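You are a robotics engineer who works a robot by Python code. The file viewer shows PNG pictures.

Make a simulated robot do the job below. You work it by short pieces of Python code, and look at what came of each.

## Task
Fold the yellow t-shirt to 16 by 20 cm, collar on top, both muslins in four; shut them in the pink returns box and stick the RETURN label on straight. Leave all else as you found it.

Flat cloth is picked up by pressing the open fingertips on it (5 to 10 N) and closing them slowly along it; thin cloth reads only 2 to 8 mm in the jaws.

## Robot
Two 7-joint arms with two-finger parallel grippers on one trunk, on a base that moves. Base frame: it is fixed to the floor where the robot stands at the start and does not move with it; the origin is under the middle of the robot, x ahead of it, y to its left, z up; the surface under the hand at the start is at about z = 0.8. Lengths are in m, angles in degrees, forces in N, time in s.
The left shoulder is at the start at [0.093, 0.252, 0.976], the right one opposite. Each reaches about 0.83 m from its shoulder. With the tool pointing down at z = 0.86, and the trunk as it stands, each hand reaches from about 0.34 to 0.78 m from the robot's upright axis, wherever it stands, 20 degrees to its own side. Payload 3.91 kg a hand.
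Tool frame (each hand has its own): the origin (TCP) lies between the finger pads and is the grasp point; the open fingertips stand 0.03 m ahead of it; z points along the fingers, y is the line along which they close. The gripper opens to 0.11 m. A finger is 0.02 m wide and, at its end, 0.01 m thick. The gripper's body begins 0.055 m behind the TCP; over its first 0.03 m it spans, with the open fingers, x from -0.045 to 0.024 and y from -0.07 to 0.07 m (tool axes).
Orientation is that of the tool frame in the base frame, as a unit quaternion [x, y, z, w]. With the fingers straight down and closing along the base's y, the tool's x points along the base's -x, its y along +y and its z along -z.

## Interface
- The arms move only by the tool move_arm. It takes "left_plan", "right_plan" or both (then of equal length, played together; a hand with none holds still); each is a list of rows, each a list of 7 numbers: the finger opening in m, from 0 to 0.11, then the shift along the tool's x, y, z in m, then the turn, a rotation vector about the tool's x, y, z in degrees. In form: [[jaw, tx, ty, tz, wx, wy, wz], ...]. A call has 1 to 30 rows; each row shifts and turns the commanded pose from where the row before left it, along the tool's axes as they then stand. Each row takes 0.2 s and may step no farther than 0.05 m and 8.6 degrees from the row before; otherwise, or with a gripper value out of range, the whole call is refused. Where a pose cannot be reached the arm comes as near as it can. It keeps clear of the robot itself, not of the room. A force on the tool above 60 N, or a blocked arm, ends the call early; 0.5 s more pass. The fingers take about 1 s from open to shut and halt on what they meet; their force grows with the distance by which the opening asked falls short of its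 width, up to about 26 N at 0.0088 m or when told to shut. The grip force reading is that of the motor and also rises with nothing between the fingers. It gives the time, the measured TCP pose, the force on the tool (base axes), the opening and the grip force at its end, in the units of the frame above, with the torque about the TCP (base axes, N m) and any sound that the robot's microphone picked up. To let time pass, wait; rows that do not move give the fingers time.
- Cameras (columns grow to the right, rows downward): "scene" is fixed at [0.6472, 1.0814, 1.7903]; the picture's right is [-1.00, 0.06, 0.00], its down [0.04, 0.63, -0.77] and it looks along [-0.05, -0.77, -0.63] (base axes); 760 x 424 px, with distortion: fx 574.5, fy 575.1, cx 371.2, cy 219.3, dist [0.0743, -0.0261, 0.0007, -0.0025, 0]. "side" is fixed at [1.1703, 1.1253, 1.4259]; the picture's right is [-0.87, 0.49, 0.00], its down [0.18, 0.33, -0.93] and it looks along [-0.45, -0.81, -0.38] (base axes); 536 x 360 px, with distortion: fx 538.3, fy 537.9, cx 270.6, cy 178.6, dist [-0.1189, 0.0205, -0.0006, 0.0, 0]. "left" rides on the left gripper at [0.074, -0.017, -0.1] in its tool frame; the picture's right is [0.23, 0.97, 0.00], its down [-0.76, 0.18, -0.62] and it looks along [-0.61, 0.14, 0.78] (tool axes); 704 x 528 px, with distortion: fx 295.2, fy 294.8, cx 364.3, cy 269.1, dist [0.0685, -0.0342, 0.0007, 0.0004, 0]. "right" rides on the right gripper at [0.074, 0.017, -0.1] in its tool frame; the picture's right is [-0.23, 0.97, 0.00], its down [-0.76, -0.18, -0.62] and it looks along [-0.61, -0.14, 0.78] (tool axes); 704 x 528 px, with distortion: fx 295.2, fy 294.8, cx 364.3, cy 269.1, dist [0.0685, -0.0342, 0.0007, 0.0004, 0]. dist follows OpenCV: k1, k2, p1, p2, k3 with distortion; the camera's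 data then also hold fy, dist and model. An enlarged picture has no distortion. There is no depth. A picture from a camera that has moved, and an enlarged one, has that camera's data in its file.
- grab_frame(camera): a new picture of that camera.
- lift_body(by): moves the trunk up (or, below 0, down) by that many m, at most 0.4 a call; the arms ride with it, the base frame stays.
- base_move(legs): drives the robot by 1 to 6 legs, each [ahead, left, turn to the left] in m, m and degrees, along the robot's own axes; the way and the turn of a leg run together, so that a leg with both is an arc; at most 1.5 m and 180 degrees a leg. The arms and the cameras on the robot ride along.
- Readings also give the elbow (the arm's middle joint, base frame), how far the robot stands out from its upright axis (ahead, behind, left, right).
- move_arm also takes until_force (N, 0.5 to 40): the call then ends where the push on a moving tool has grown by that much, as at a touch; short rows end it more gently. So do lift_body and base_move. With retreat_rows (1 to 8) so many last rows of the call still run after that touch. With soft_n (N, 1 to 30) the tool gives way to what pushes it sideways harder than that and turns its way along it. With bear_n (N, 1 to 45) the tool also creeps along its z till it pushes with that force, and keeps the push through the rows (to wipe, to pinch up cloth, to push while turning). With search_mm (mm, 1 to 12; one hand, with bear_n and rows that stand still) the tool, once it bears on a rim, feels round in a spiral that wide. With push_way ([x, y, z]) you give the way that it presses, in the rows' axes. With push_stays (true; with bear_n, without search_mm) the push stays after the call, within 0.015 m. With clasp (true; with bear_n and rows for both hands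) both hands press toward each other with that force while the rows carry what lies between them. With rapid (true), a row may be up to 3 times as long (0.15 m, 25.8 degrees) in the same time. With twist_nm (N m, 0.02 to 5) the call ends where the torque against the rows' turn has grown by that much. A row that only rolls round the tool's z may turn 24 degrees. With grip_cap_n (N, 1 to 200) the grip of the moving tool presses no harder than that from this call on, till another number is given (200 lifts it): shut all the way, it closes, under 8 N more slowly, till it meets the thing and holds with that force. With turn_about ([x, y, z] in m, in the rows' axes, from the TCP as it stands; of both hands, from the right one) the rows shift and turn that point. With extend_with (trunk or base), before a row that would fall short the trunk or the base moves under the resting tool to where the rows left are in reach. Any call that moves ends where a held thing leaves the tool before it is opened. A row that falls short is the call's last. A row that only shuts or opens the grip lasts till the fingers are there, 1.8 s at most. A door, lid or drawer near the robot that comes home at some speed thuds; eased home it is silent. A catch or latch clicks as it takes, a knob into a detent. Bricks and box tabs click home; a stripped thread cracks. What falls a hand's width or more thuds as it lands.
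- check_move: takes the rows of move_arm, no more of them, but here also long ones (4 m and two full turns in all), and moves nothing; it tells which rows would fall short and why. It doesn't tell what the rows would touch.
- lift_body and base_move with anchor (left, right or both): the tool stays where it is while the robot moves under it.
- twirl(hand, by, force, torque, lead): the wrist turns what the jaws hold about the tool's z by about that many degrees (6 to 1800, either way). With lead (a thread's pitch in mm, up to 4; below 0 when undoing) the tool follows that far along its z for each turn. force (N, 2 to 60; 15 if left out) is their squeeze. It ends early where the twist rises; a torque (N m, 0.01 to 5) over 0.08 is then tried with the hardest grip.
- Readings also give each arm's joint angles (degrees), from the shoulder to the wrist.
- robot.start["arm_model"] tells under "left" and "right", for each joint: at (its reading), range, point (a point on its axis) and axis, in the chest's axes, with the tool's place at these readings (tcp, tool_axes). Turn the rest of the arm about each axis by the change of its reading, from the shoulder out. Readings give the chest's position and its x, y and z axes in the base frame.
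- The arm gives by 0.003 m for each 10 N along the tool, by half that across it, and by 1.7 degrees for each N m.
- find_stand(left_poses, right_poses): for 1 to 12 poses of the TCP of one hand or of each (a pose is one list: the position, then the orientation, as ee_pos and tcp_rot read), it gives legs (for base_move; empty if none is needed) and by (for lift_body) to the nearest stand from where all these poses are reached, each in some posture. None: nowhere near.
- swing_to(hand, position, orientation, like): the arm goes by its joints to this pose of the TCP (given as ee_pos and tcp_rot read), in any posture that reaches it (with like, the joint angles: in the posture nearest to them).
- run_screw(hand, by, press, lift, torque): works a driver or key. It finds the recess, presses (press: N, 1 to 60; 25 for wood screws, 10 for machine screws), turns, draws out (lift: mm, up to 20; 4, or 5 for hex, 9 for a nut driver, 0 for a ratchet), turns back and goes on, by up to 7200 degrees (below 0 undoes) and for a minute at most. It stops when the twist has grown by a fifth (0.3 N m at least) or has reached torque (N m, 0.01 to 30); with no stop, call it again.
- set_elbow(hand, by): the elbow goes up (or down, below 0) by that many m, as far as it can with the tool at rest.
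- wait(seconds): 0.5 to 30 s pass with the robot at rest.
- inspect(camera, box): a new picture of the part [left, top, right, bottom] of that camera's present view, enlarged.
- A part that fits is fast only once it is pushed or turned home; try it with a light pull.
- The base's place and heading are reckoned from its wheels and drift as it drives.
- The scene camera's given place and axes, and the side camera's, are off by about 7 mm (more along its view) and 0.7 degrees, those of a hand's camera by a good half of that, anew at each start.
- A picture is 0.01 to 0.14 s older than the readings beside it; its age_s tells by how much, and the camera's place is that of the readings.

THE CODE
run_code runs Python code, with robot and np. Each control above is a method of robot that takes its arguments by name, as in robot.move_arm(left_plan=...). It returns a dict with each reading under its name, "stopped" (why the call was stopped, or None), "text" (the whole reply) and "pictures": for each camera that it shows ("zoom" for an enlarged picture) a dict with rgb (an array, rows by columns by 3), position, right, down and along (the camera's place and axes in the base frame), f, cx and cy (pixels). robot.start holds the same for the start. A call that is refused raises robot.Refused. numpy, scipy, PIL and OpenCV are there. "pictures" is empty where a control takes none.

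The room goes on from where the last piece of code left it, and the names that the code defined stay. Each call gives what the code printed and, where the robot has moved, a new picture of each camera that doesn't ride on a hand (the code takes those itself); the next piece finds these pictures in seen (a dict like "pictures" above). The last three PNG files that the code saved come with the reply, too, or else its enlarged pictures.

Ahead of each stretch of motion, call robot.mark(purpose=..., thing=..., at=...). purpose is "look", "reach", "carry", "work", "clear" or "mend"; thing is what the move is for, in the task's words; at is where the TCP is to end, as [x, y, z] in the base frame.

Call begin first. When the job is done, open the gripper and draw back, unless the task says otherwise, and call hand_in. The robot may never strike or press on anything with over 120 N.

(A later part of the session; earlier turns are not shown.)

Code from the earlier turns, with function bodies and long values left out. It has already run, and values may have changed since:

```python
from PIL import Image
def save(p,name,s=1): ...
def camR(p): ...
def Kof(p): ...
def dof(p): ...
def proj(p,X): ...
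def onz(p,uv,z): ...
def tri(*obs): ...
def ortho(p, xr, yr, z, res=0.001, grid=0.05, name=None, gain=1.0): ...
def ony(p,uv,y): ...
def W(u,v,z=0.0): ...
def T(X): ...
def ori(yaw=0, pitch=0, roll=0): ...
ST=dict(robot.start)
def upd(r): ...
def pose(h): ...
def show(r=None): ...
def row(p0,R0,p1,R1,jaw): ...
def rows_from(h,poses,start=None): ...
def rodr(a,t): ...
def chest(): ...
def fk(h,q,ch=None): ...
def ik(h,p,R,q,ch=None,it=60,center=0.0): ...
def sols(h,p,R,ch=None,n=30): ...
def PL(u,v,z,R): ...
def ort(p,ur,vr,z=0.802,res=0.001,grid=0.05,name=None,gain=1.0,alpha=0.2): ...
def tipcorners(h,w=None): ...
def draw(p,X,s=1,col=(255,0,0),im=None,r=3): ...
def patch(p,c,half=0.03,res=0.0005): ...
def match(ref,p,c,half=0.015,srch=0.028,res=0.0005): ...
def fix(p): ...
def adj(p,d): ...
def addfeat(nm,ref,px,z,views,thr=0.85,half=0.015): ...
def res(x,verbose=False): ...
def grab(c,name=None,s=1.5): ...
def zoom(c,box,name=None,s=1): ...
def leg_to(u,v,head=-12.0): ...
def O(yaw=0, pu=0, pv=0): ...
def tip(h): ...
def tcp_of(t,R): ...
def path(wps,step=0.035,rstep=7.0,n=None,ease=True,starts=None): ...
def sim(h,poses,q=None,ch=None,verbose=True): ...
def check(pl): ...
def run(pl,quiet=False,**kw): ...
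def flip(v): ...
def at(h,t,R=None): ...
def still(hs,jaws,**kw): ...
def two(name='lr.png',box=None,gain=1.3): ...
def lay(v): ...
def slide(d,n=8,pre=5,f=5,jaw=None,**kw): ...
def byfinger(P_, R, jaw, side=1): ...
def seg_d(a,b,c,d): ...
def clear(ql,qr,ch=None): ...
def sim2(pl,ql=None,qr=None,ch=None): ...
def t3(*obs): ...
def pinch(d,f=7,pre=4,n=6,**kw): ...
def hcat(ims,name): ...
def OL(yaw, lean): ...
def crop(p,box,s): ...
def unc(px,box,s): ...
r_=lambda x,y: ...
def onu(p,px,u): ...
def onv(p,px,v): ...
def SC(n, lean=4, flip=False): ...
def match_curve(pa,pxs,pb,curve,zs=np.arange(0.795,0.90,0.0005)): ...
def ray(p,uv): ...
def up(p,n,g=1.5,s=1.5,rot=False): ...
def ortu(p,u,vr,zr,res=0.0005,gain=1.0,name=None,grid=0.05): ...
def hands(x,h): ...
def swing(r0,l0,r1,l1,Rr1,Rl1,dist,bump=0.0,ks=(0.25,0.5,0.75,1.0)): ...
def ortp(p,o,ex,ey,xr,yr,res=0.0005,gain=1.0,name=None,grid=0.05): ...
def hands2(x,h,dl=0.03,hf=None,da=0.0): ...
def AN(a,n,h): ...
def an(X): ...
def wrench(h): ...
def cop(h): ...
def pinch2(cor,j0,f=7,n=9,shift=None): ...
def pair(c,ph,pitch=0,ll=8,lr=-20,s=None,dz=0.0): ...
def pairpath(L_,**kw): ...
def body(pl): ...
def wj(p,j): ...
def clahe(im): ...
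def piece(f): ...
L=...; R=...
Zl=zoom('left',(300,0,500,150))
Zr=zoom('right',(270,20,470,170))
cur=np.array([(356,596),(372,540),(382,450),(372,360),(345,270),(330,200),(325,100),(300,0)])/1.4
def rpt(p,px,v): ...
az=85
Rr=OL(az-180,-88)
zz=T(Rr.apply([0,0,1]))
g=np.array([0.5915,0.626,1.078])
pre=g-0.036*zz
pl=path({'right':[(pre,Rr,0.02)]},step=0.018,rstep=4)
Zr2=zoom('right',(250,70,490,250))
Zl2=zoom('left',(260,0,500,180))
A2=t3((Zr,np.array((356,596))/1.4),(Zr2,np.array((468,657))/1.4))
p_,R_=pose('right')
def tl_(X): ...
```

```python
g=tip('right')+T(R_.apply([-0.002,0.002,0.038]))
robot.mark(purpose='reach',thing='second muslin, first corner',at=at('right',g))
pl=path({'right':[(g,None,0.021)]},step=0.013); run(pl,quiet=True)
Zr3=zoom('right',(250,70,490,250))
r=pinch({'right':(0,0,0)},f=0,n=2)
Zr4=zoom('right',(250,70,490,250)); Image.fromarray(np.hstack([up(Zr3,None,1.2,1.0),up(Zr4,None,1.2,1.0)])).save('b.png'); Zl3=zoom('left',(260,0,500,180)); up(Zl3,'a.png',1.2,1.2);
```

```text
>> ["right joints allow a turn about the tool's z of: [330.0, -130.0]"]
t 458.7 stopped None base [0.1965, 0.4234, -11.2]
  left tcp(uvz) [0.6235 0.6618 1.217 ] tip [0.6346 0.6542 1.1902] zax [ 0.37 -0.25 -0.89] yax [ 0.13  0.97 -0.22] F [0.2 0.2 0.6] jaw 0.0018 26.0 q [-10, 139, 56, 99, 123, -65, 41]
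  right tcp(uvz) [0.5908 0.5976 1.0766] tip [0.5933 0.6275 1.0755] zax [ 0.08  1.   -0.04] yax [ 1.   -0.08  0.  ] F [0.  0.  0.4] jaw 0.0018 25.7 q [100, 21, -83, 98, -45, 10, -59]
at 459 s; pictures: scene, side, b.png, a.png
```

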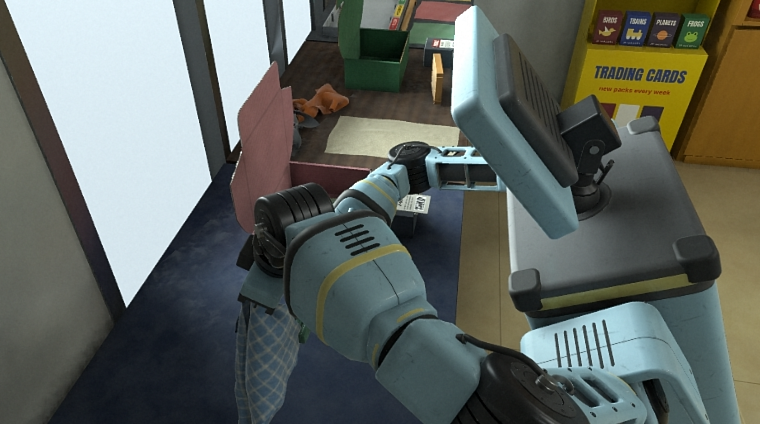

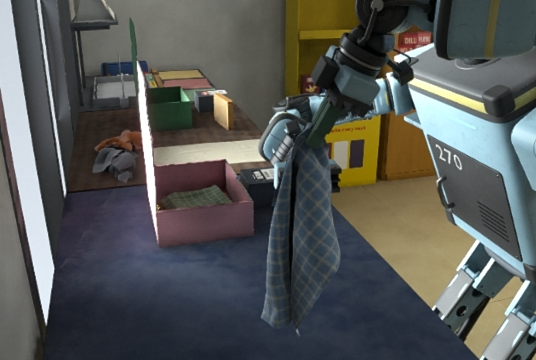

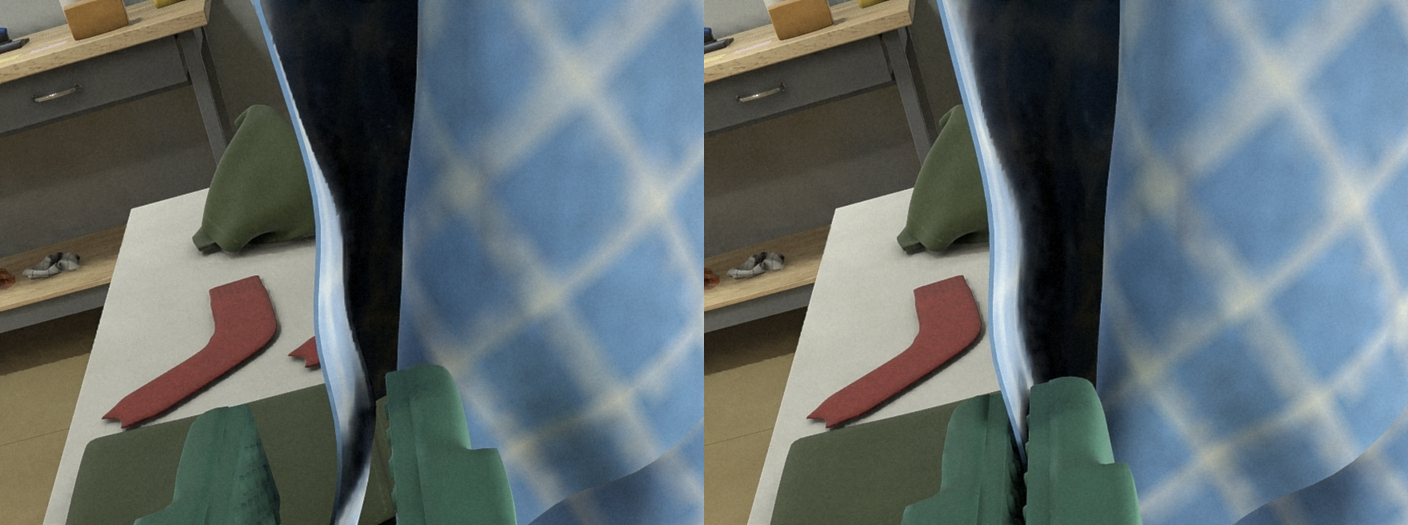

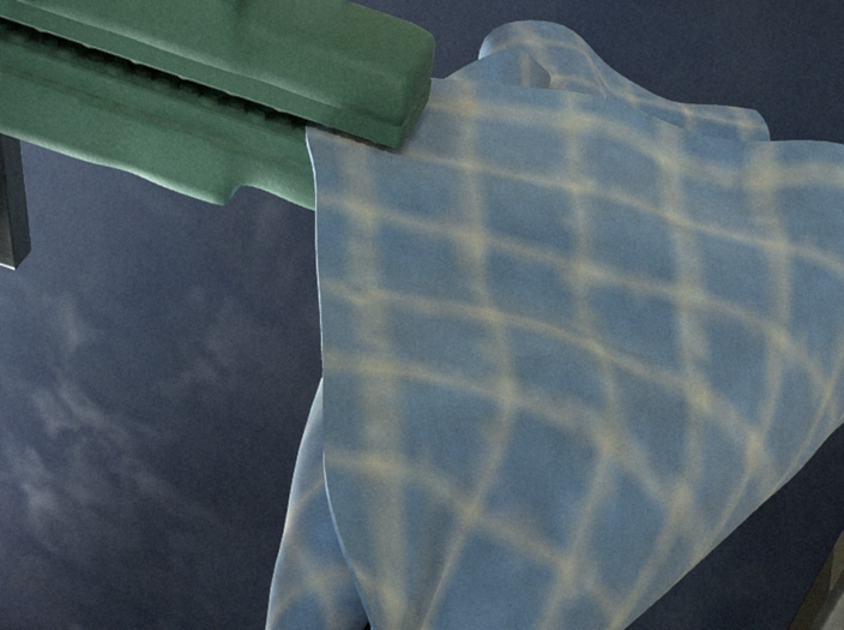

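```python
l0=tip('left'); Rl0=pose('left')[1]
wr=[((0.598,0.575,1.105),OL(-94,-75),0),((0.612,0.543,1.16),OL(-92,-58),0),((0.614,0.538,1.178),OL(-92,-54),0),((0.62,0.51,1.215),OL(-91,-47),0),((0.63,0.48,1.245),OL(-90,-42),0),((0.63,0.48,1.245),OL(-90,-42),0)]
wl=[(l0,Rl0,0),(l0,Rl0,0),(l0+[0,0.002,0.002],Rl0,0.035),((0.625,0.72,1.19),O(-25,18,-22),0.035),((0.615,0.75,1.09),O(-55,10,-40),0.035),((0.61,0.68,0.98),OL(-85,64),0.034)]
pl=path({'right':wr,'left':wl},step=0.024,rstep=6); print(len(pl['left'])); A_,B_=sim2(pl); print(A_[-1].round(),B_[-1].round())
print([round(float(p[2]),3) for p in pl['left']])
print([round(float(np.linalg.norm((a[0]+a[1].apply([0,0,.03]))-(b[0]+b[1].apply([0,0,.03])))),3) for a,b in zip(pl['left'],pl['right'])])
r=check(pl)
```

```text
23
left maxerr 0.0000 at 13 min margin 3 at 22 qmin [-59. 111.  62.  96. 114. -77. -91.] qmax [-15. 137.  73.  99. 161. -52.  46.] elbow zmin 1.16
right maxerr 0.0000 at 6 min margin 34 at 22 qmin [103.  21. -94.  74. -60.  11. -56.] qmax [132.  29. -70. 102. -45.  81. -24.] elbow zmin 1.09
clear min 0.098 at 5 of 23
[-59. 116.  68.  96. 161. -52. -91.] [132.  21. -70.  74. -60.  81. -27.]
[0.0, 0.0, 0.0, 0.0, 0.0, 0.0, 0.029, 0.035, 0.035, 0.035, 0.035, 0.035, 0.035, 0.035, 0.035, 0.035, 0.035, 0.035, 0.035, 0.034, 0.034, 0.034, 0.034]
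[0.124, 0.123, 0.122, 0.121, 0.118, 0.117, 0.12, 0.137, 0.168, 0.2, 0.219, 0.237, 0.258, 0.278, 0.297, 0.311, 0.319, 0.324, 0.327, 0.329, 0.331, 0.332, 0.333]
every row is in reach
at 459 s; pictures: scene, side
```

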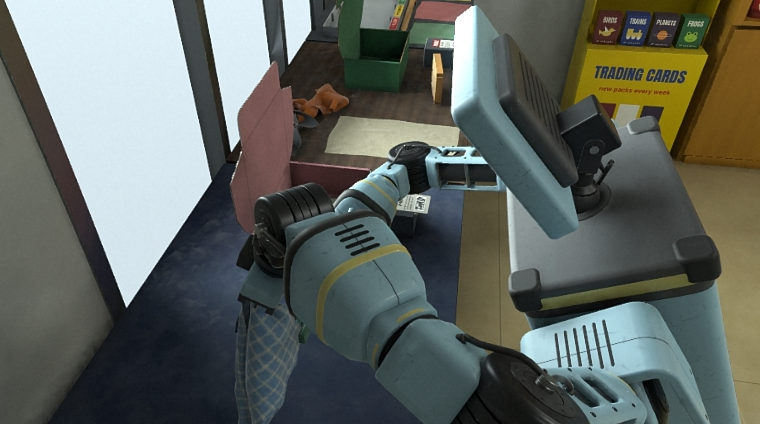

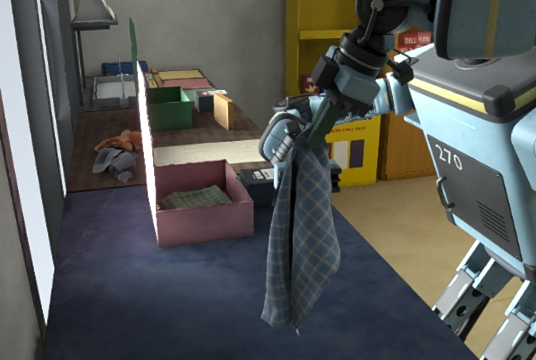

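```python
def P(t,R,j=0.0): return (tcp_of(np.array(t,float),R),R,j)
seq=[((0.615,0.75,1.09),O(-55,10,-40)),((0.61,0.68,0.98),OL(-85,64)),((0.62,0.56,0.96),OL(-85,64)),((0.65,0.66,1.05),OL(-80,50)),(hands(0,0.335)[1],O(-74,22,-18)),(hands(-0.15,0.2)[1],O(-74,10,-10)),(hands(-0.245,0.11)[1],O(-74,2,-8)),(hands(-0.04,0.01)[1],O(-74,4,-6)),((0.66,0.55,0.87),OL(-161,8)),((0.64,0.52,0.80),OL(-161,8)),((0.625,0.50,1.075),OL(-90,8))]
r=robot.check_move(left_plan=rows_from('left',[P(*s) for s in seq])); print(r['text'])
print([ (j['range']) for j in robot.start['arm_model']['left']['joints']] if 'joints' in robot.start['arm_model']['left'] else robot.start['arm_model']['left'].keys())
pl_=path({'left':[(t,R_,0.0) for t,R_ in seq]},step=0.04,rstep=8); Q=sim('left',pl_['left']); print(Q[::4].round())
```

```text
left hand would fall short: row 9, 10, 11 (row 9: joint 1, 2 at its end (1 is at the shoulder); short by 0.087 m and 57.0 degrees; another posture of the arm reaches the last pose; with extend_with the robot looks for a place from which the rows are in reach)
dict_keys(['at', 'range', 'point', 'axis', 'slides', 'tcp', 'tool_axes'])
left maxerr 0.1835 at 62 min margin 0 at 48 qmin [ -66.  111.   51.   76.   85.  -86. -106.] qmax [-15. 147.  85. 138. 160. -36.  39.] elbow zmin 1.14
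[[ -15.  134.   62.  100.  119.  -68.   39.]
 [ -25.  118.   67.  101.  123.  -68.    4.]
 [ -34.  113.   66.   96.  136.  -67.  -35.]
 [ -50.  113.   65.   98.  153.  -53.  -75.]
 [ -64.  124.   72.  100.  157.  -40.  -85.]
 [ -55.  124.   71.   98.  147.  -44.  -70.]
 [ -37.  126.   68.   95.  130.  -57.  -47.]
 [ -27.  134.   67.   96.  113.  -66.  -29.]
 [ -27.  132.   62.  117.  106.  -64.  -12.]
 [ -33.  135.   57.  136.   95.  -58.   10.]
 [ -43.  139.   52.  131.   85.  -54.   11.]
 [ -54.  144.   52.   98.   96.  -51.  -17.]
 [ -57.  147.   56.   89.  102.  -54.  -42.]
 [ -61.  147.   66.   83.  103.  -65.  -68.]
 [ -64.  147.   76.   79.  101.  -76.  -90.]
 [ -66.  147.   80.   76.   99.  -81. -106.]
 [ -66.  147.   74.   80.   97.  -71.  -88.]
 [ -66.  147.   79.   85.   96.  -74.  -59.]
 [ -53.  147.   83.   89.  106.  -81.  -32.]]
at 459 s; pictures: scene, side
```

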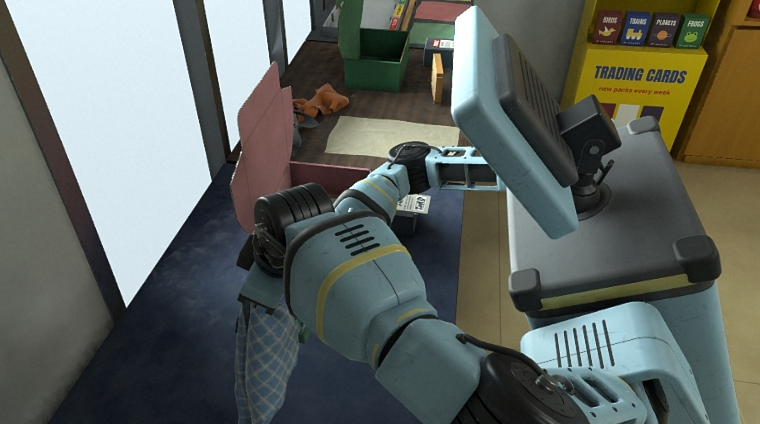

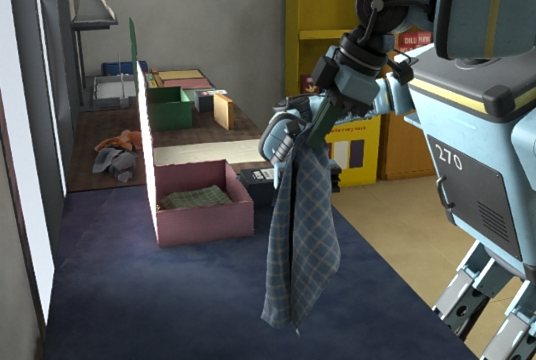

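```python
Rl1=OL(-85,62); pl1=np.array((0.61,0.70,0.99))
q,e,mg,pts=ik('left',tcp_of(pl1,Rl1),Rl1,np.array([121,64,-112,96,140,-52,-91.]),None,it=60,center=0.15); print(q.round(),e,mg,T(pts[3]))
pl_=path({'left':[(t,R_,0.0) for t,R_ in seq[2:]]},step=0.04,rstep=8,starts={'left':(pl1,Rl1,0.0)}); Q=sim('left',pl_['left'],q); qstd=q
p1=path({'right':wr[:3],'left':[(l0,Rl0,0),(l0,Rl0,0),(l0,Rl0,0)]},step=0.02,rstep=5.5)
p1['left'][-1]=(p1['left'][-1][0],p1['left'][-1][1],0.035); p1['left'][-2]=(p1['left'][-2][0],p1['left'][-2][1],0.0)
p2=path({'right':[((0.615,0.535,1.183),OL(-92,-53),0)]+wr[3:5],'left':[(l0+[0,0.001,0.001],Rl0,0.035),((0.627,0.70,1.19),O(-20,19,-20),0.035),((0.62,0.75,1.16),O(-35,15,-28),0.035)]},step=0.022,rstep=6,starts={'right':wr[2],'left':(l0,Rl0,0.035)})
pl={h:p1[h]+p2[h] for h in p1}; sim2(pl)
print([(round(float(a[2]),3),round(float(np.linalg.norm((a[0]+a[1].apply([0,0,.03]))-(b[0]+b[1].apply([0,0,.03])))),3)) for a,b in zip(pl['left'],pl['right'])])
r=check(pl)
if 'every row' in r['text']:
    robot.mark(purpose='work',thing='second muslin (hang it from its corner)',at=at('right',wr[4][0],wr[4][1]))
    run(pl); L,R=two(); Sa=zoom('side',(230,70,470,330)); up(Sa,'a.png',1.1,2.0);
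```

```text
[ 78.  62. -50.  95. 130. -68. -69.] 4.585004914917571e-16 33.87110692815443 [0.30275229 0.99449767 1.06469098]
left maxerr 0.0000 at 1 min margin 6 at 24 qmin [  71.   14.  -92.   70.   77.  -94. -108.] qmax [128.  59. -41. 138. 126. -61.  14.] elbow zmin 0.99
left maxerr 0.0000 at 1 min margin 10 at 0 qmin [-25. 119.  62.  96. 114. -76.  -3.] qmax [-15. 137.  73.  99. 125. -69.  46.] elbow zmin 1.27
right maxerr 0.0000 at 12 min margin 34 at 15 qmin [103.  21. -93.  74. -60.  10. -56.] qmax [132.  29. -71. 102. -45.  81. -23.] elbow zmin 1.09
clear min 0.098 at 6 of 16
[(0.0, 0.124), (0.0, 0.123), (0.0, 0.123), (0.0, 0.122), (0.0, 0.12), (0.0, 0.118), (0.0, 0.117), (0.0, 0.118), (0.035, 0.119), (0.035, 0.124), (0.035, 0.144), (0.035, 0.175), (0.035, 0.206), (0.035, 0.238), (0.035, 0.267), (0.035, 0.283)]
every row is in reach
>> ["left joints allow a turn about the tool's z of: [170.0, -200.0]", "right joints allow a turn about the tool's z of: [230.0, -140.0]"]
t 462.4 stopped None base [0.1965, 0.4234, -11.2]
  left tcp(uvz) [0.612  0.764  1.1849] tip [0.6195 0.7501 1.1594] zax [ 0.25 -0.46 -0.85] yax [ 0.6   0.76 -0.24] F [-0.2 -0.4  0.1] jaw 0.0348 0.1 q [-18, 120, 60, 96, 129, -72, -5]
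  right tcp(uvz) [0.6302 0.4591 1.2672] tip [0.6302 0.4791 1.2449] zax [-0.    0.67 -0.74] yax [ 1. -0. -0.] F [-0.1 -0.2 -0.1] jaw 0.0018 26.5 q [150, 22, -101, 74, -34, 68, -40]
at 464 s; pictures: scene, side, lr.png, a.png
```

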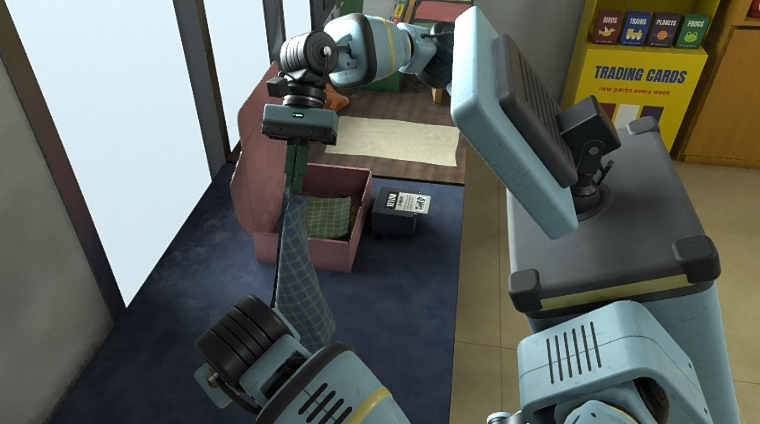

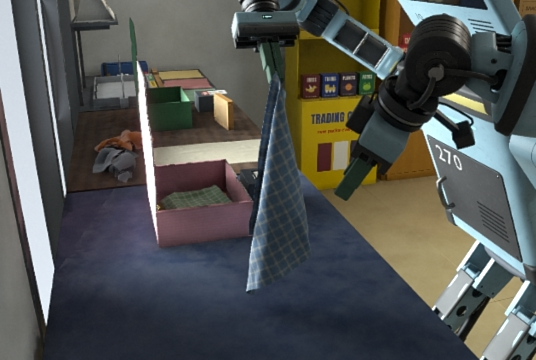

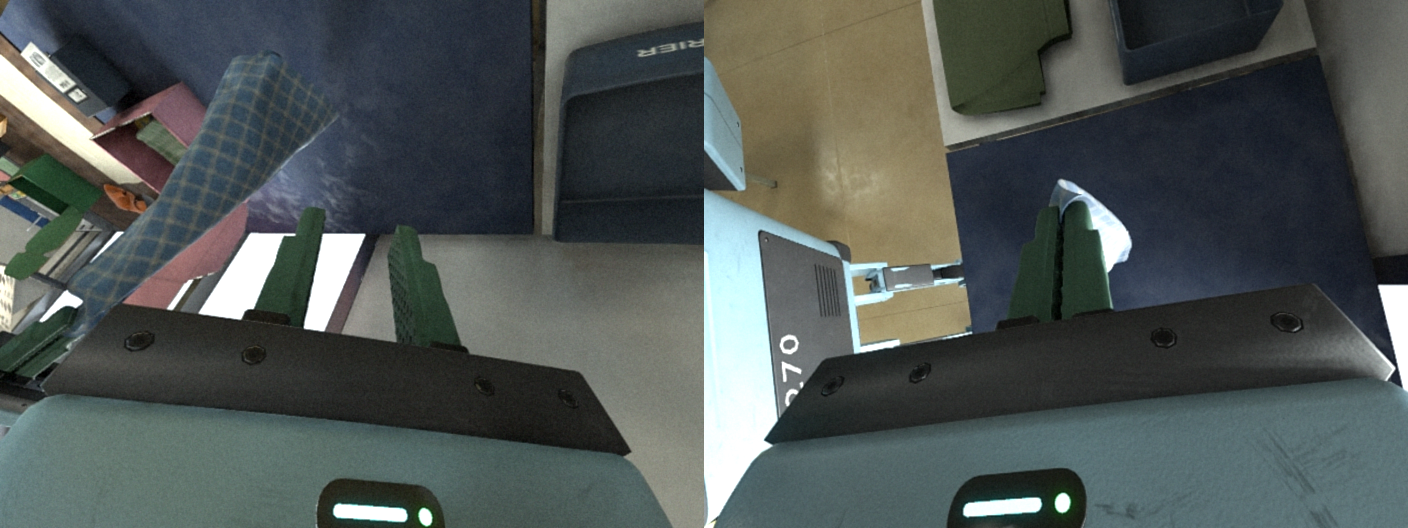

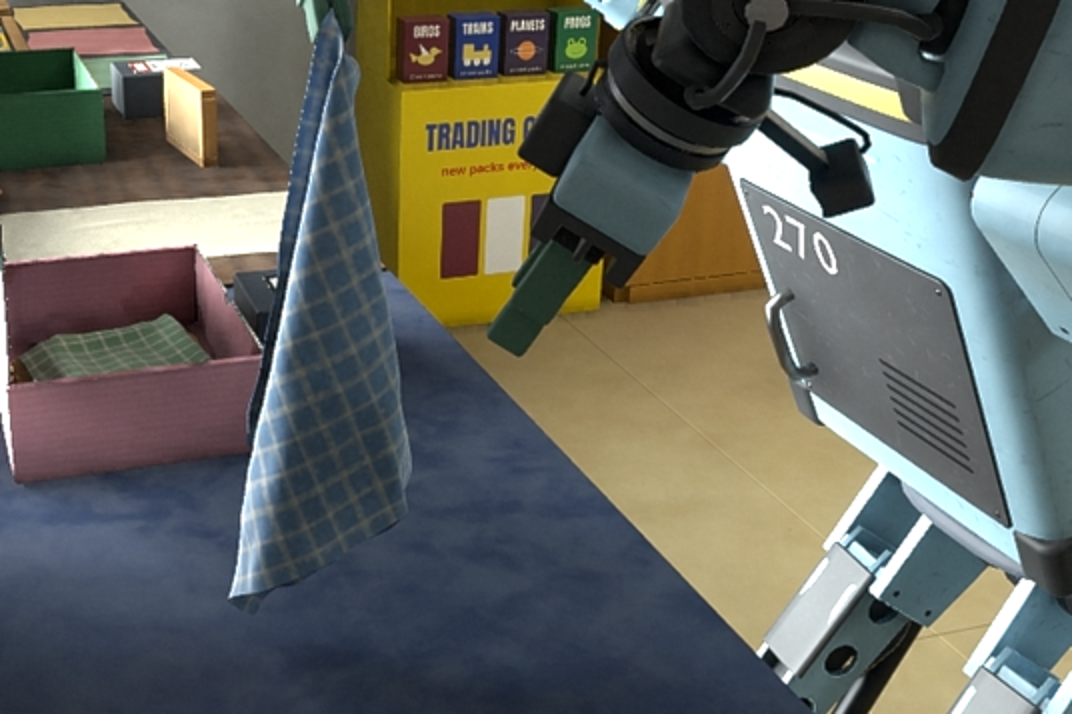

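```python
Zl=zoom('left',(200,30,380,165)); up(Zl,'b.png',1.6,1.4)
Sz=zoom('side',(230,230,330,305)); up(Sz,'a.png',1.2,1.4)
B=t3((Sa,(229/2,599/2)),(L,(341,116))); print(np.linalg.norm(B-tip('right')))
t3((Sa,(405/2,513/2)),(L,(275,53)))
```

```text
[0.7196 0.5393 0.8668] [0.0098, 0.0098]
0.39315648995886093
[0.6    0.5468 0.9231] [0.0039, 0.0039]
at 467 s; pictures: b.png, a.png
```

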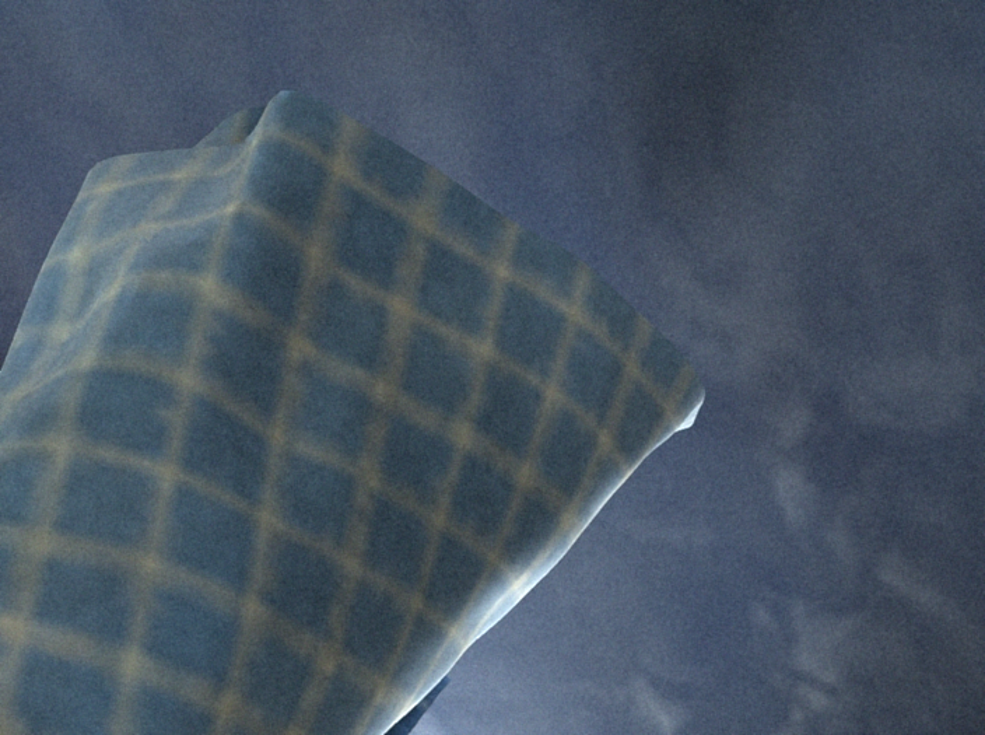

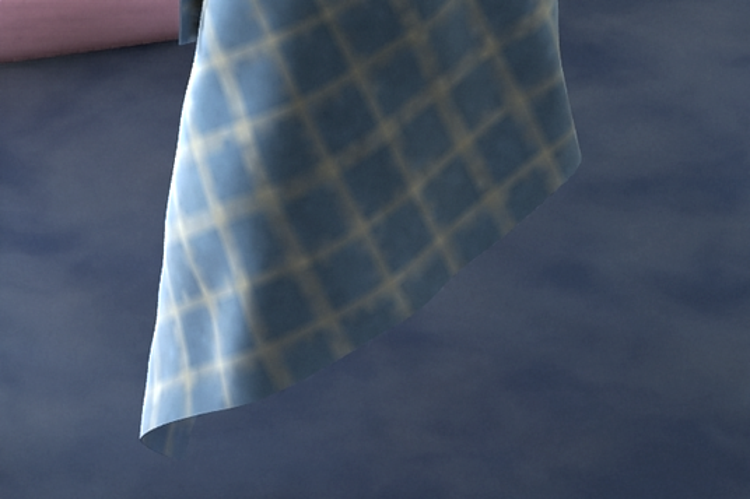

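```python
Cz=zoom('scene',(230,170,390,370)); Sz=zoom('side',(215,60,345,300)); Zr=zoom('right',(310,150,470,290)); Zl=zoom('left',(40,30,400,340))
def hc(ims,name,h=900):
    ims=[np.array(Image.fromarray(i).resize((int(i.shape[1]*h/i.shape[0]),h),Image.BICUBIC)) for i in ims]; Image.fromarray(np.hstack(ims)).save(name); print([i.shape for i in ims])
hc([up(Cz,None,1.5,1),up(Sz,None,1.3,1)],'a.png'); up(Zr,'b.png',0.9,1.2); up(Zl,'c.png',1.6,1.5); print(Cz['rgb'].shape,Sz['rgb'].shape)
```

```text
[(900, 1620, 3), (900, 1351, 3)]
(422, 760, 3) (357, 536, 3)
at 467 s; pictures: b.png, c.png
```

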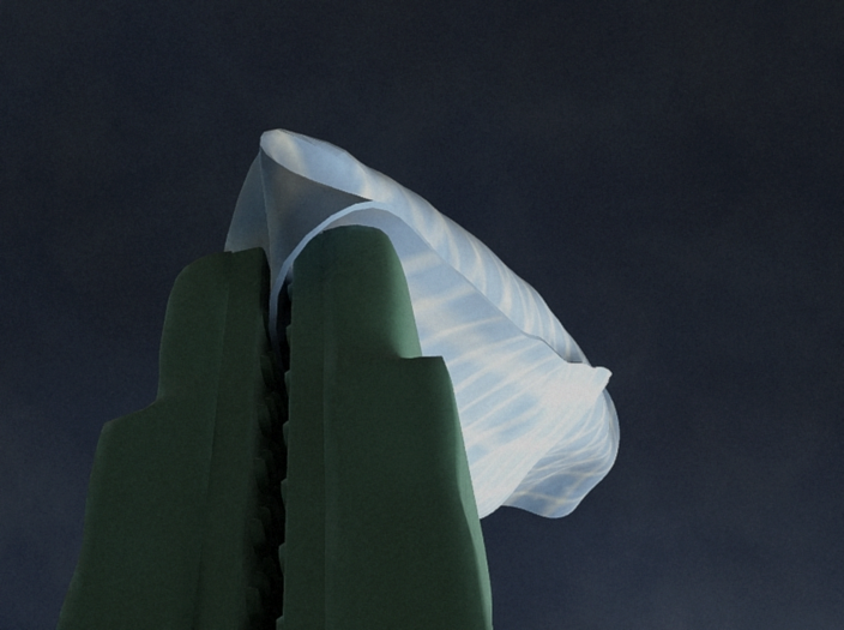

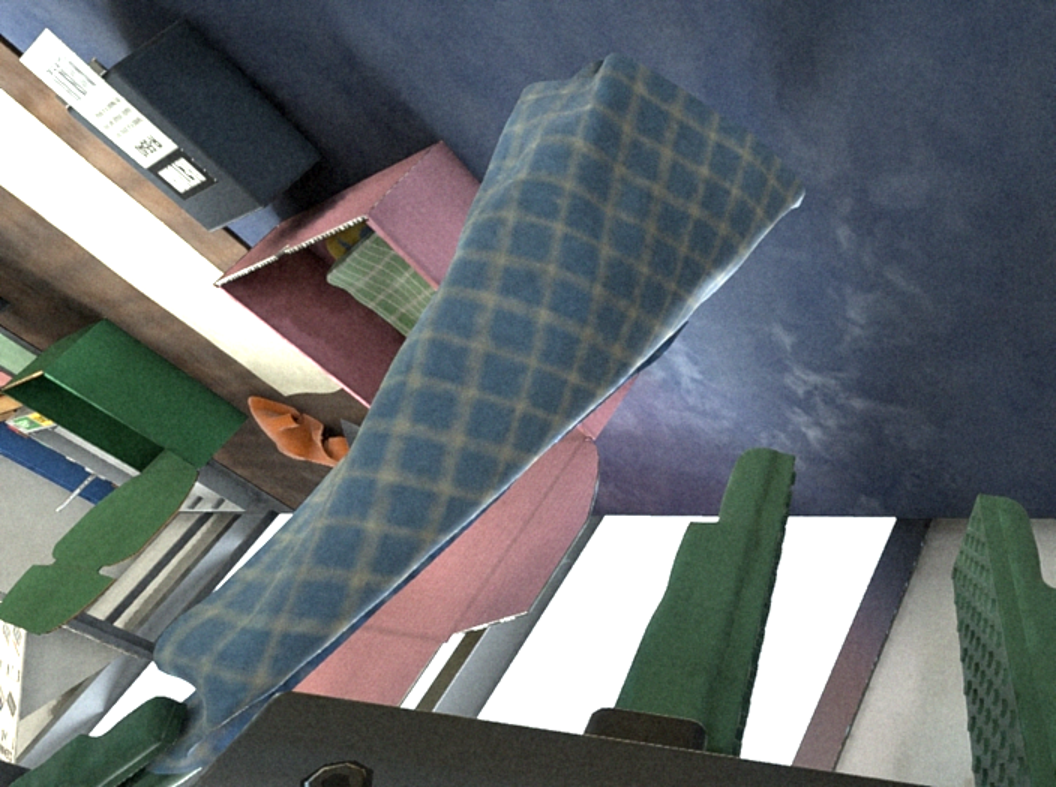

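```python
B=t3((Zr,(611/1.2,372/1.2)),(Zl,(687/1.5,323/1.5)),(Sa,(249/2,447/2))); print(np.linalg.norm(B-tip('right')))
B=t3((Zr,(611/1.2,372/1.2)),(Zl,(687/1.5,323/1.5)))
for z in(0.96,0.94,0.92,0.90,0.87,0.84): print(z,[T(onz(Zr,np.array(px)/1.2,z)).round(3) for px in[(611,372),(480,520),(560,517),(620,440)]])
Image.fromarray(np.hstack([up(Cz,None,1.6,1.5)[:,330:760],np.pad(up(Sz,None,1.4,1.77)[:,330:640],((0,2),(0,0),(0,0)))])).resize((1110,950),Image.BICUBIC).save('d.png')
```

```text
[0.6939 0.5053 0.9694] [0.0062, 0.0012, 0.007]
0.28397897627105273
[0.6899 0.5078 0.9704] [0.0022, 0.0022]
0.96 [array([0.689, 0.508, 0.96 ]), array([0.64, 0.47, 0.96]), array([0.665, 0.466, 0.96 ]), array([0.688, 0.487, 0.96 ])]
0.94 [array([0.691, 0.511, 0.94 ]), array([0.64 , 0.471, 0.94 ]), array([0.666, 0.467, 0.94 ]), array([0.689, 0.489, 0.94 ])]
0.92 [array([0.693, 0.514, 0.92 ]), array([0.64 , 0.472, 0.92 ]), array([0.667, 0.468, 0.92 ]), array([0.691, 0.491, 0.92 ])]
0.9 [array([0.694, 0.517, 0.9  ]), array([0.639, 0.473, 0.9  ]), array([0.667, 0.469, 0.9  ]), array([0.693, 0.493, 0.9  ])]
0.87 [array([0.697, 0.522, 0.87 ]), array([0.639, 0.475, 0.87 ]), array([0.669, 0.471, 0.87 ]), array([0.696, 0.495, 0.87 ])]
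0.84 [array([0.7  , 0.526, 0.84 ]), array([0.638, 0.477, 0.84 ]), array([0.67 , 0.472, 0.84 ]), array([0.699, 0.498, 0.84 ])]
at 467 s; pictures: d.png
```

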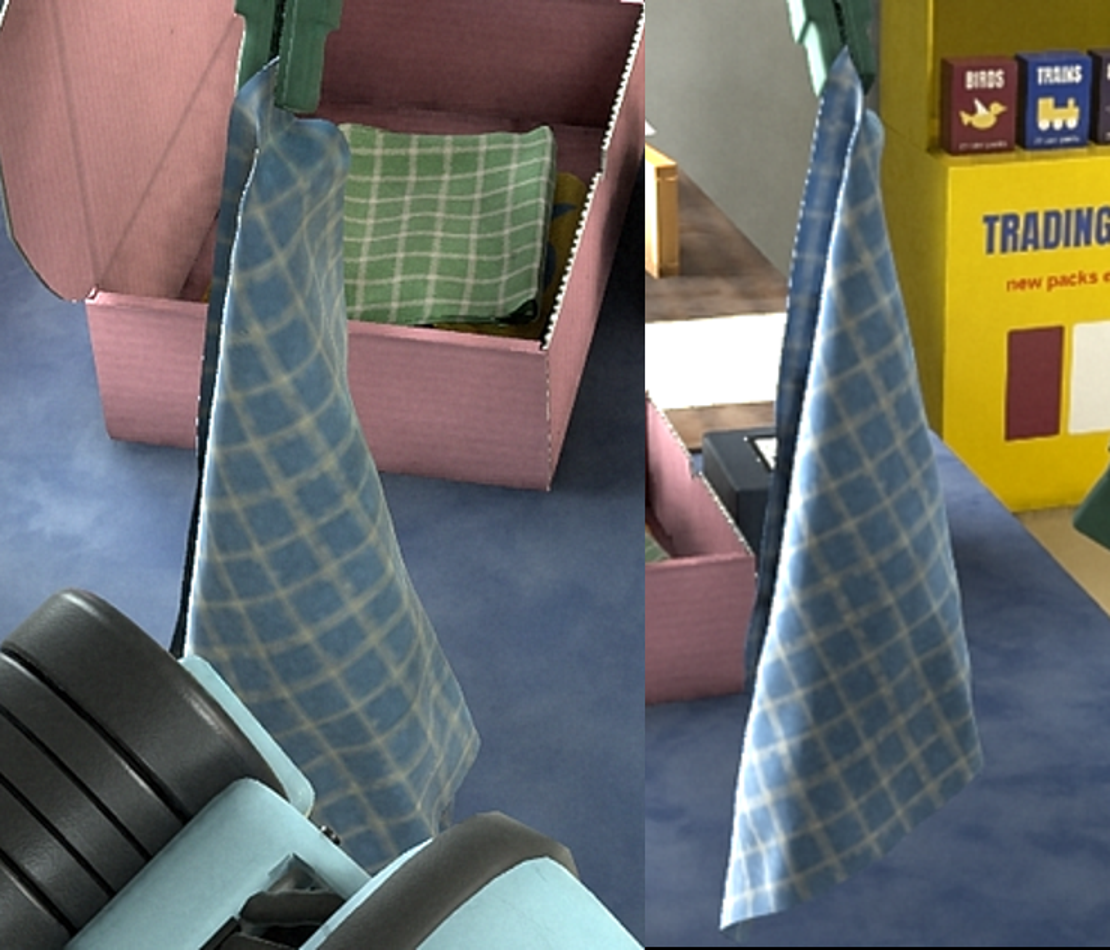

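```python
tr=(0.575,0.475,1.255); Rr=O(-42,2,34)
pl=path({'right':[(tr,Rr,0.0)]},step=0.015,rstep=5); sim('right',pl['right']); r=check(pl)
if 'every row' in r['text']:
    robot.mark(purpose='work',thing='second muslin (turn its next corner to the left hand)',at=at('right',tr,Rr))
    run(pl)
    Sz=zoom('side',(215,60,345,300)); Zr=zoom('right',(290,130,490,280)); Zl=zoom('left',(20,0,380,270))
    up(Zr,'b.png',0.9,1.2); up(Zl,'c.png',1.6,1.5); up(Sz,'a.png',1.3,2.4)
```

```text
right maxerr 0.0000 at 2 min margin 25 at 0 qmin [136.  22. -93.  74. -62.  71. -64.] qmax [145.  23. -70.  84. -42.  86. -37.] elbow zmin 1.28
every row is in reach
>> ["right joints allow a turn about the tool's z of: [260.0, -110.0]"]
t 469.8 stopped None base [0.1965, 0.4234, -11.2]
  left tcp(uvz) [0.612  0.7639 1.1852] tip [0.6195 0.7501 1.1597] zax [ 0.25 -0.46 -0.85] yax [ 0.6   0.76 -0.24] F [-0.5 -0.1  0.2] jaw 0.0348 0.1 q [-18, 120, 60, 96, 129, -73, -5]
  right tcp(uvz) [0.5736 0.4583 1.2795] tip [0.5745 0.4751 1.2547] zax [ 0.03  0.56 -0.83] yax [0.66 0.61 0.44] F [ 0.  -0.2  0.1] jaw 0.0018 26.0 q [152, 24, -93, 84, -44, 73, -74]
at 471 s; pictures: scene, side, b.png, c.png, a.png
```

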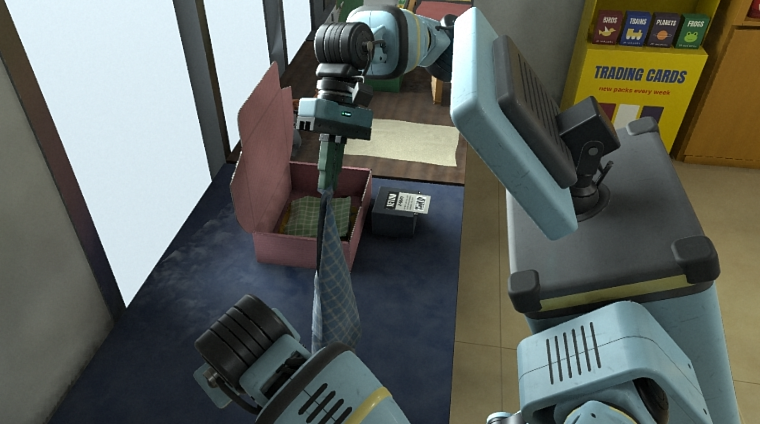

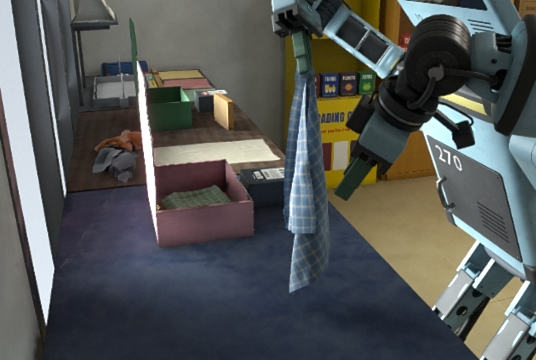

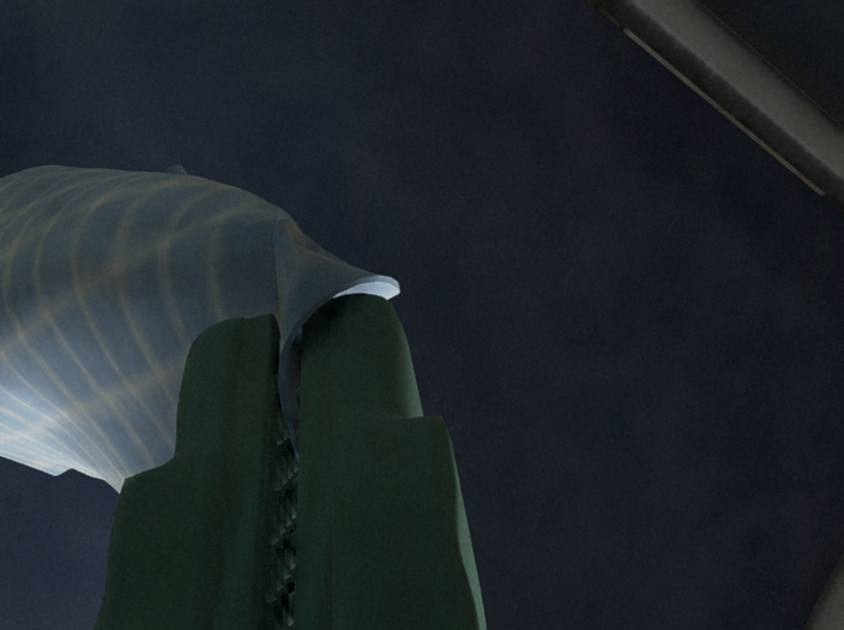

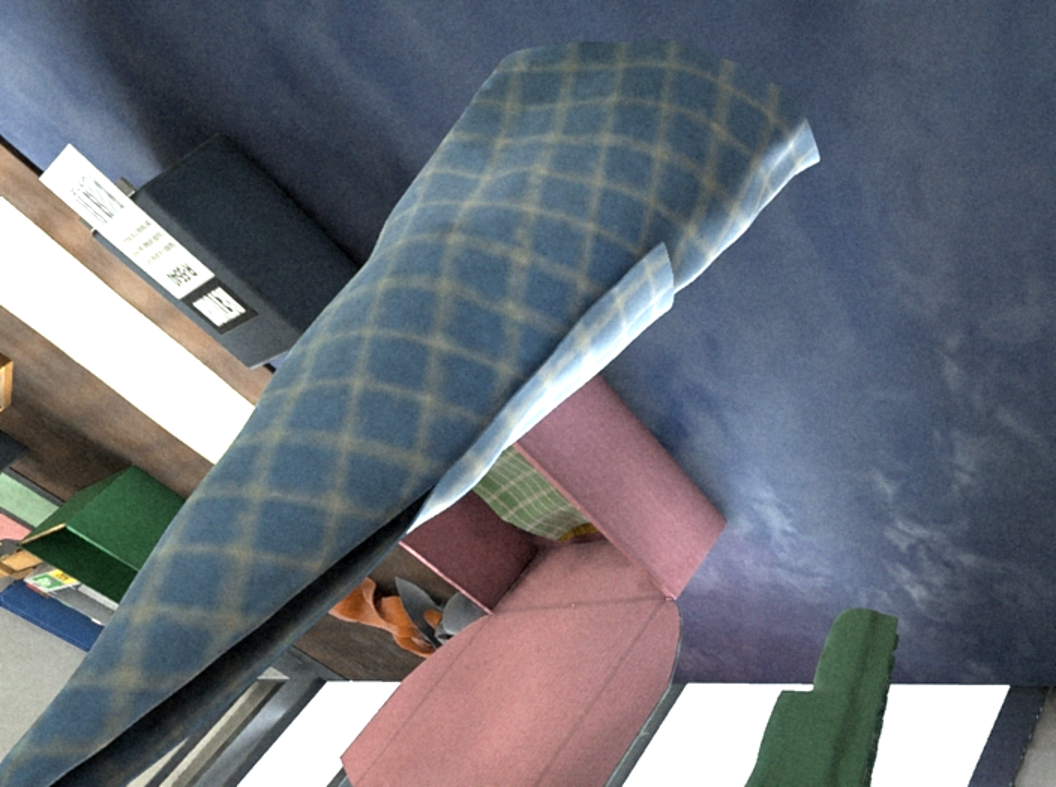

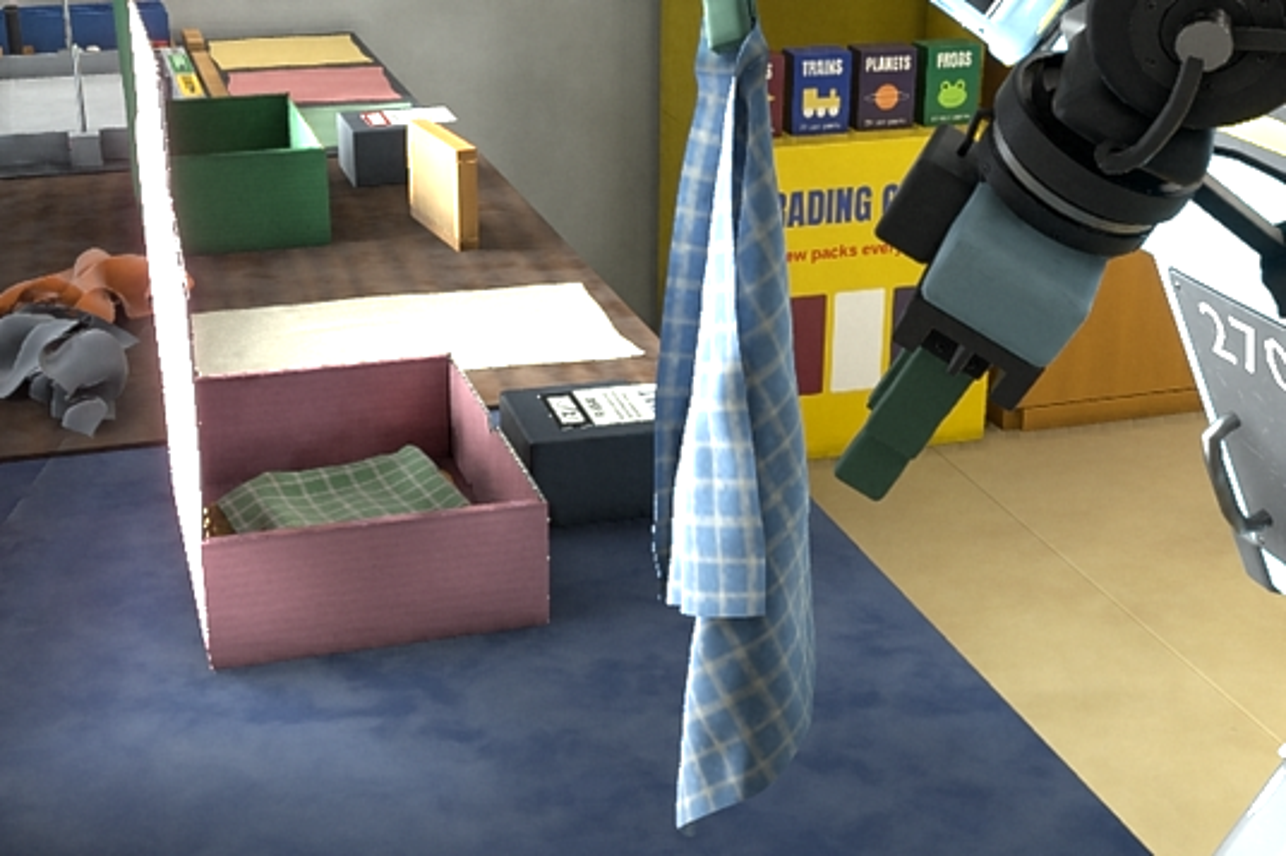

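```python
B=t3((Sz,(765/2.4,616/2.4)),(Zl,(664/1.5,242/1.5))); print(np.linalg.norm(B-tip('right')))
t3((Zr,(182/1.2,166/1.2)),(Zl,(664/1.5,242/1.5)))
t3((Sz,(705/2.4,616/2.4)),(Zl,(673/1.5,280/1.5)))
t3((Sz,(682/2.4,612/2.4)),(Zl,(674/1.5,298/1.5)))
t3((Sz,(679/2.4,828/2.4)),(Zl,(819/1.5,160/1.5)))
Cz=zoom('scene',(280,270,400,370)); up(Cz,'a.png',1.6,1.4)
Zl2=zoom('left',(200,50,300,125)); up(Zl2,'b.png',1.2,1.4);
```

```text
[0.5853 0.5499 0.9805] [0.0011, 0.0011]
0.28439355912031217
[0.5881 0.5538 0.9857] [0.0035, 0.0035]
[0.6042 0.5189 0.9647] [0.0021, 0.0021]
[0.6122 0.507  0.9612] [0.0032, 0.0032]
[0.6174 0.5178 0.8385] [0.0001, 0.0001]
at 472 s; pictures: a.png, b.png
```

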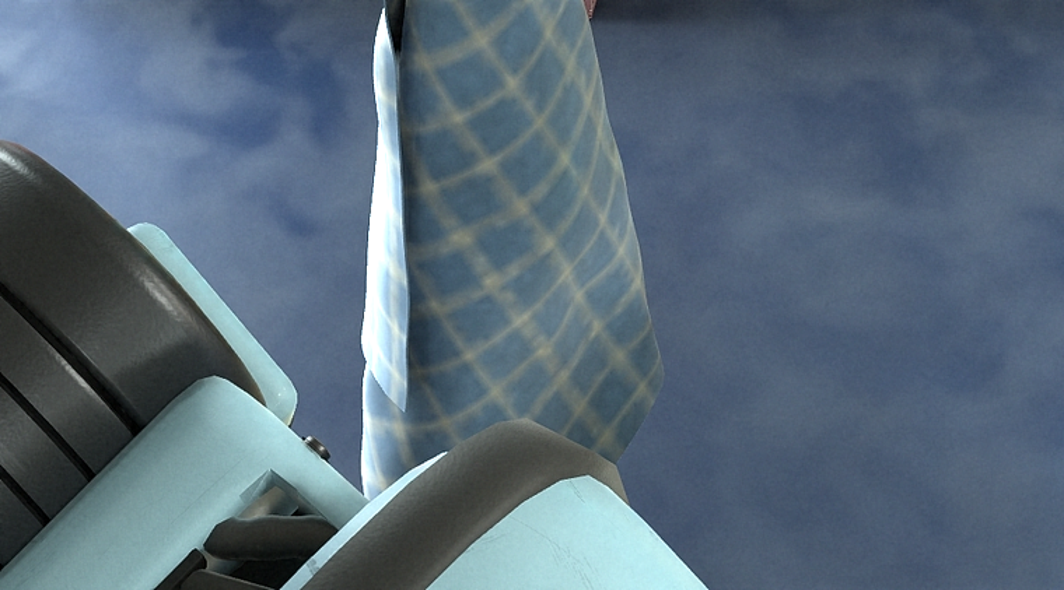

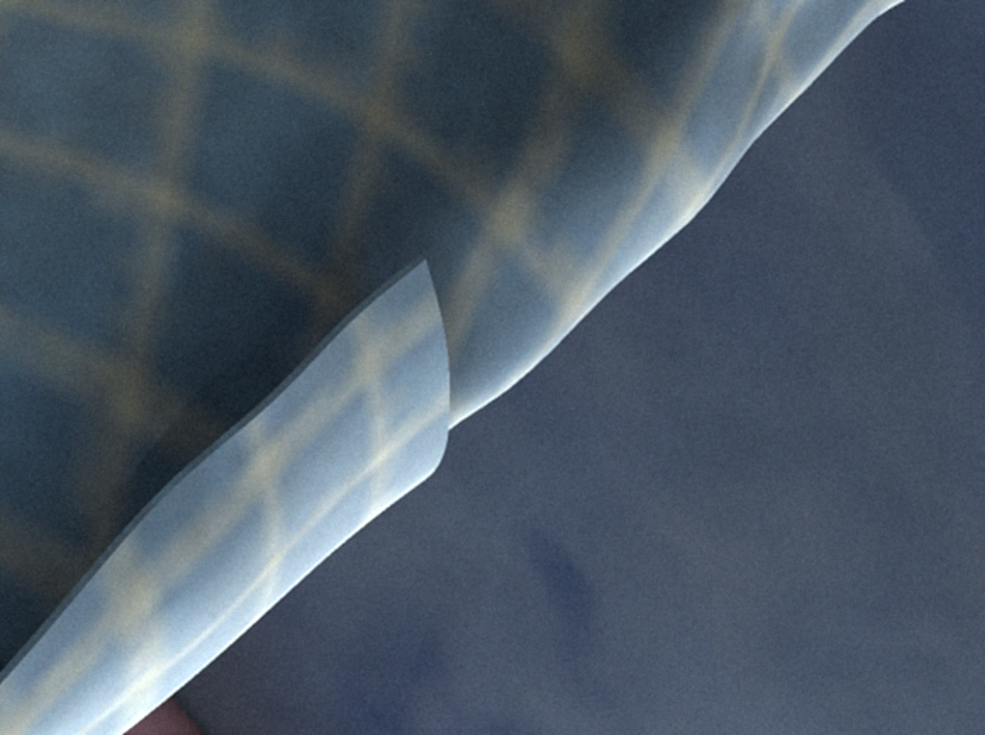

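```python
print(robot.start['arm_model']['left']['range'])
Rl1=OL(-64,70); zz=T(Rl1.apply([0,0,1])); B=np.array([0.586,0.551,0.982]); gB=B+[0,0,0.017]+0.018*zz; pre=gB-0.085*zz; print(gB,pre)
q,e,mg,pts=ik('left',tcp_of(pre,Rl1),Rl1,qstd,None,it=60,center=0.15); print(q.round(),e,mg,T(pts[3])); qstd=q
```

```text
[[-66.0, 170.0], [-23.0, 147.0], [-147.0, 147.0], [2.0, 144.0], [-164.0, 164.0], [-115.0, 115.0], [-172.0, 172.0]]
[0.59341481 0.53579738 0.99284364] [0.55840041 0.60758754 1.02191535]
[ 70.  71. -50. 130. 102. -28. -26.] 3.6040311108296943e-16 14.362223749987606 [0.25649817 1.01738124 1.07531364]
at 472 s; pictures: none, as the robot has not moved
```

```python
q0=np.array(ST['left_joint angles'],float)
for s in np.linspace(0,1,9):
    p_,Rm,pts,_=fk('left',q0+(qstd-q0)*s); print(round(s,2),'tip',T(p_+Rm@[0,0,0.03]).round(3),'cam',T(p_+Rm@[0.074,-0.017,-0.1]).round(3),'elbow',T(pts[3]).round(3),'wrist',T(pts[5]).round(3))
```

```text
0.0 tip [0.62  0.75  1.159] cam [0.521 0.831 1.239] elbow [0.294 0.984 1.282] wrist [0.565 0.852 1.347]
0.12 tip [0.616 0.803 1.143] cam [0.504 0.873 1.215] elbow [0.253 1.004 1.274] wrist [0.537 0.895 1.326]
0.25 tip [0.607 0.84  1.118] cam [0.488 0.906 1.182] elbow [0.219 1.02  1.254] wrist [0.511 0.929 1.295]
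0.38 tip [0.599 0.855 1.088] cam [0.475 0.921 1.141] elbow [0.194 1.032 1.225] wrist [0.49  0.949 1.255]
0.5 tip [0.595 0.845 1.058] cam [0.469 0.917 1.098] elbow [0.182 1.039 1.19 ] wrist [0.476 0.95  1.211]
0.62 tip [0.593 0.81  1.032] cam [0.47  0.893 1.058] elbow [0.183 1.041 1.153] wrist [0.471 0.932 1.168]
0.75 tip [0.591 0.754 1.017] cam [0.475 0.851 1.026] elbow [0.197 1.038 1.119] wrist [0.471 0.897 1.134]
0.88 tip [0.581 0.684 1.014] cam [0.48  0.795 1.006] elbow [0.222 1.03  1.092] wrist [0.472 0.849 1.11 ]
1.0 tip [0.558 0.608 1.022] cam [0.478 0.733 0.997] elbow [0.256 1.017 1.075] wrist [0.468 0.793 1.097]
at 472 s; pictures: none, as the robot has not moved
```

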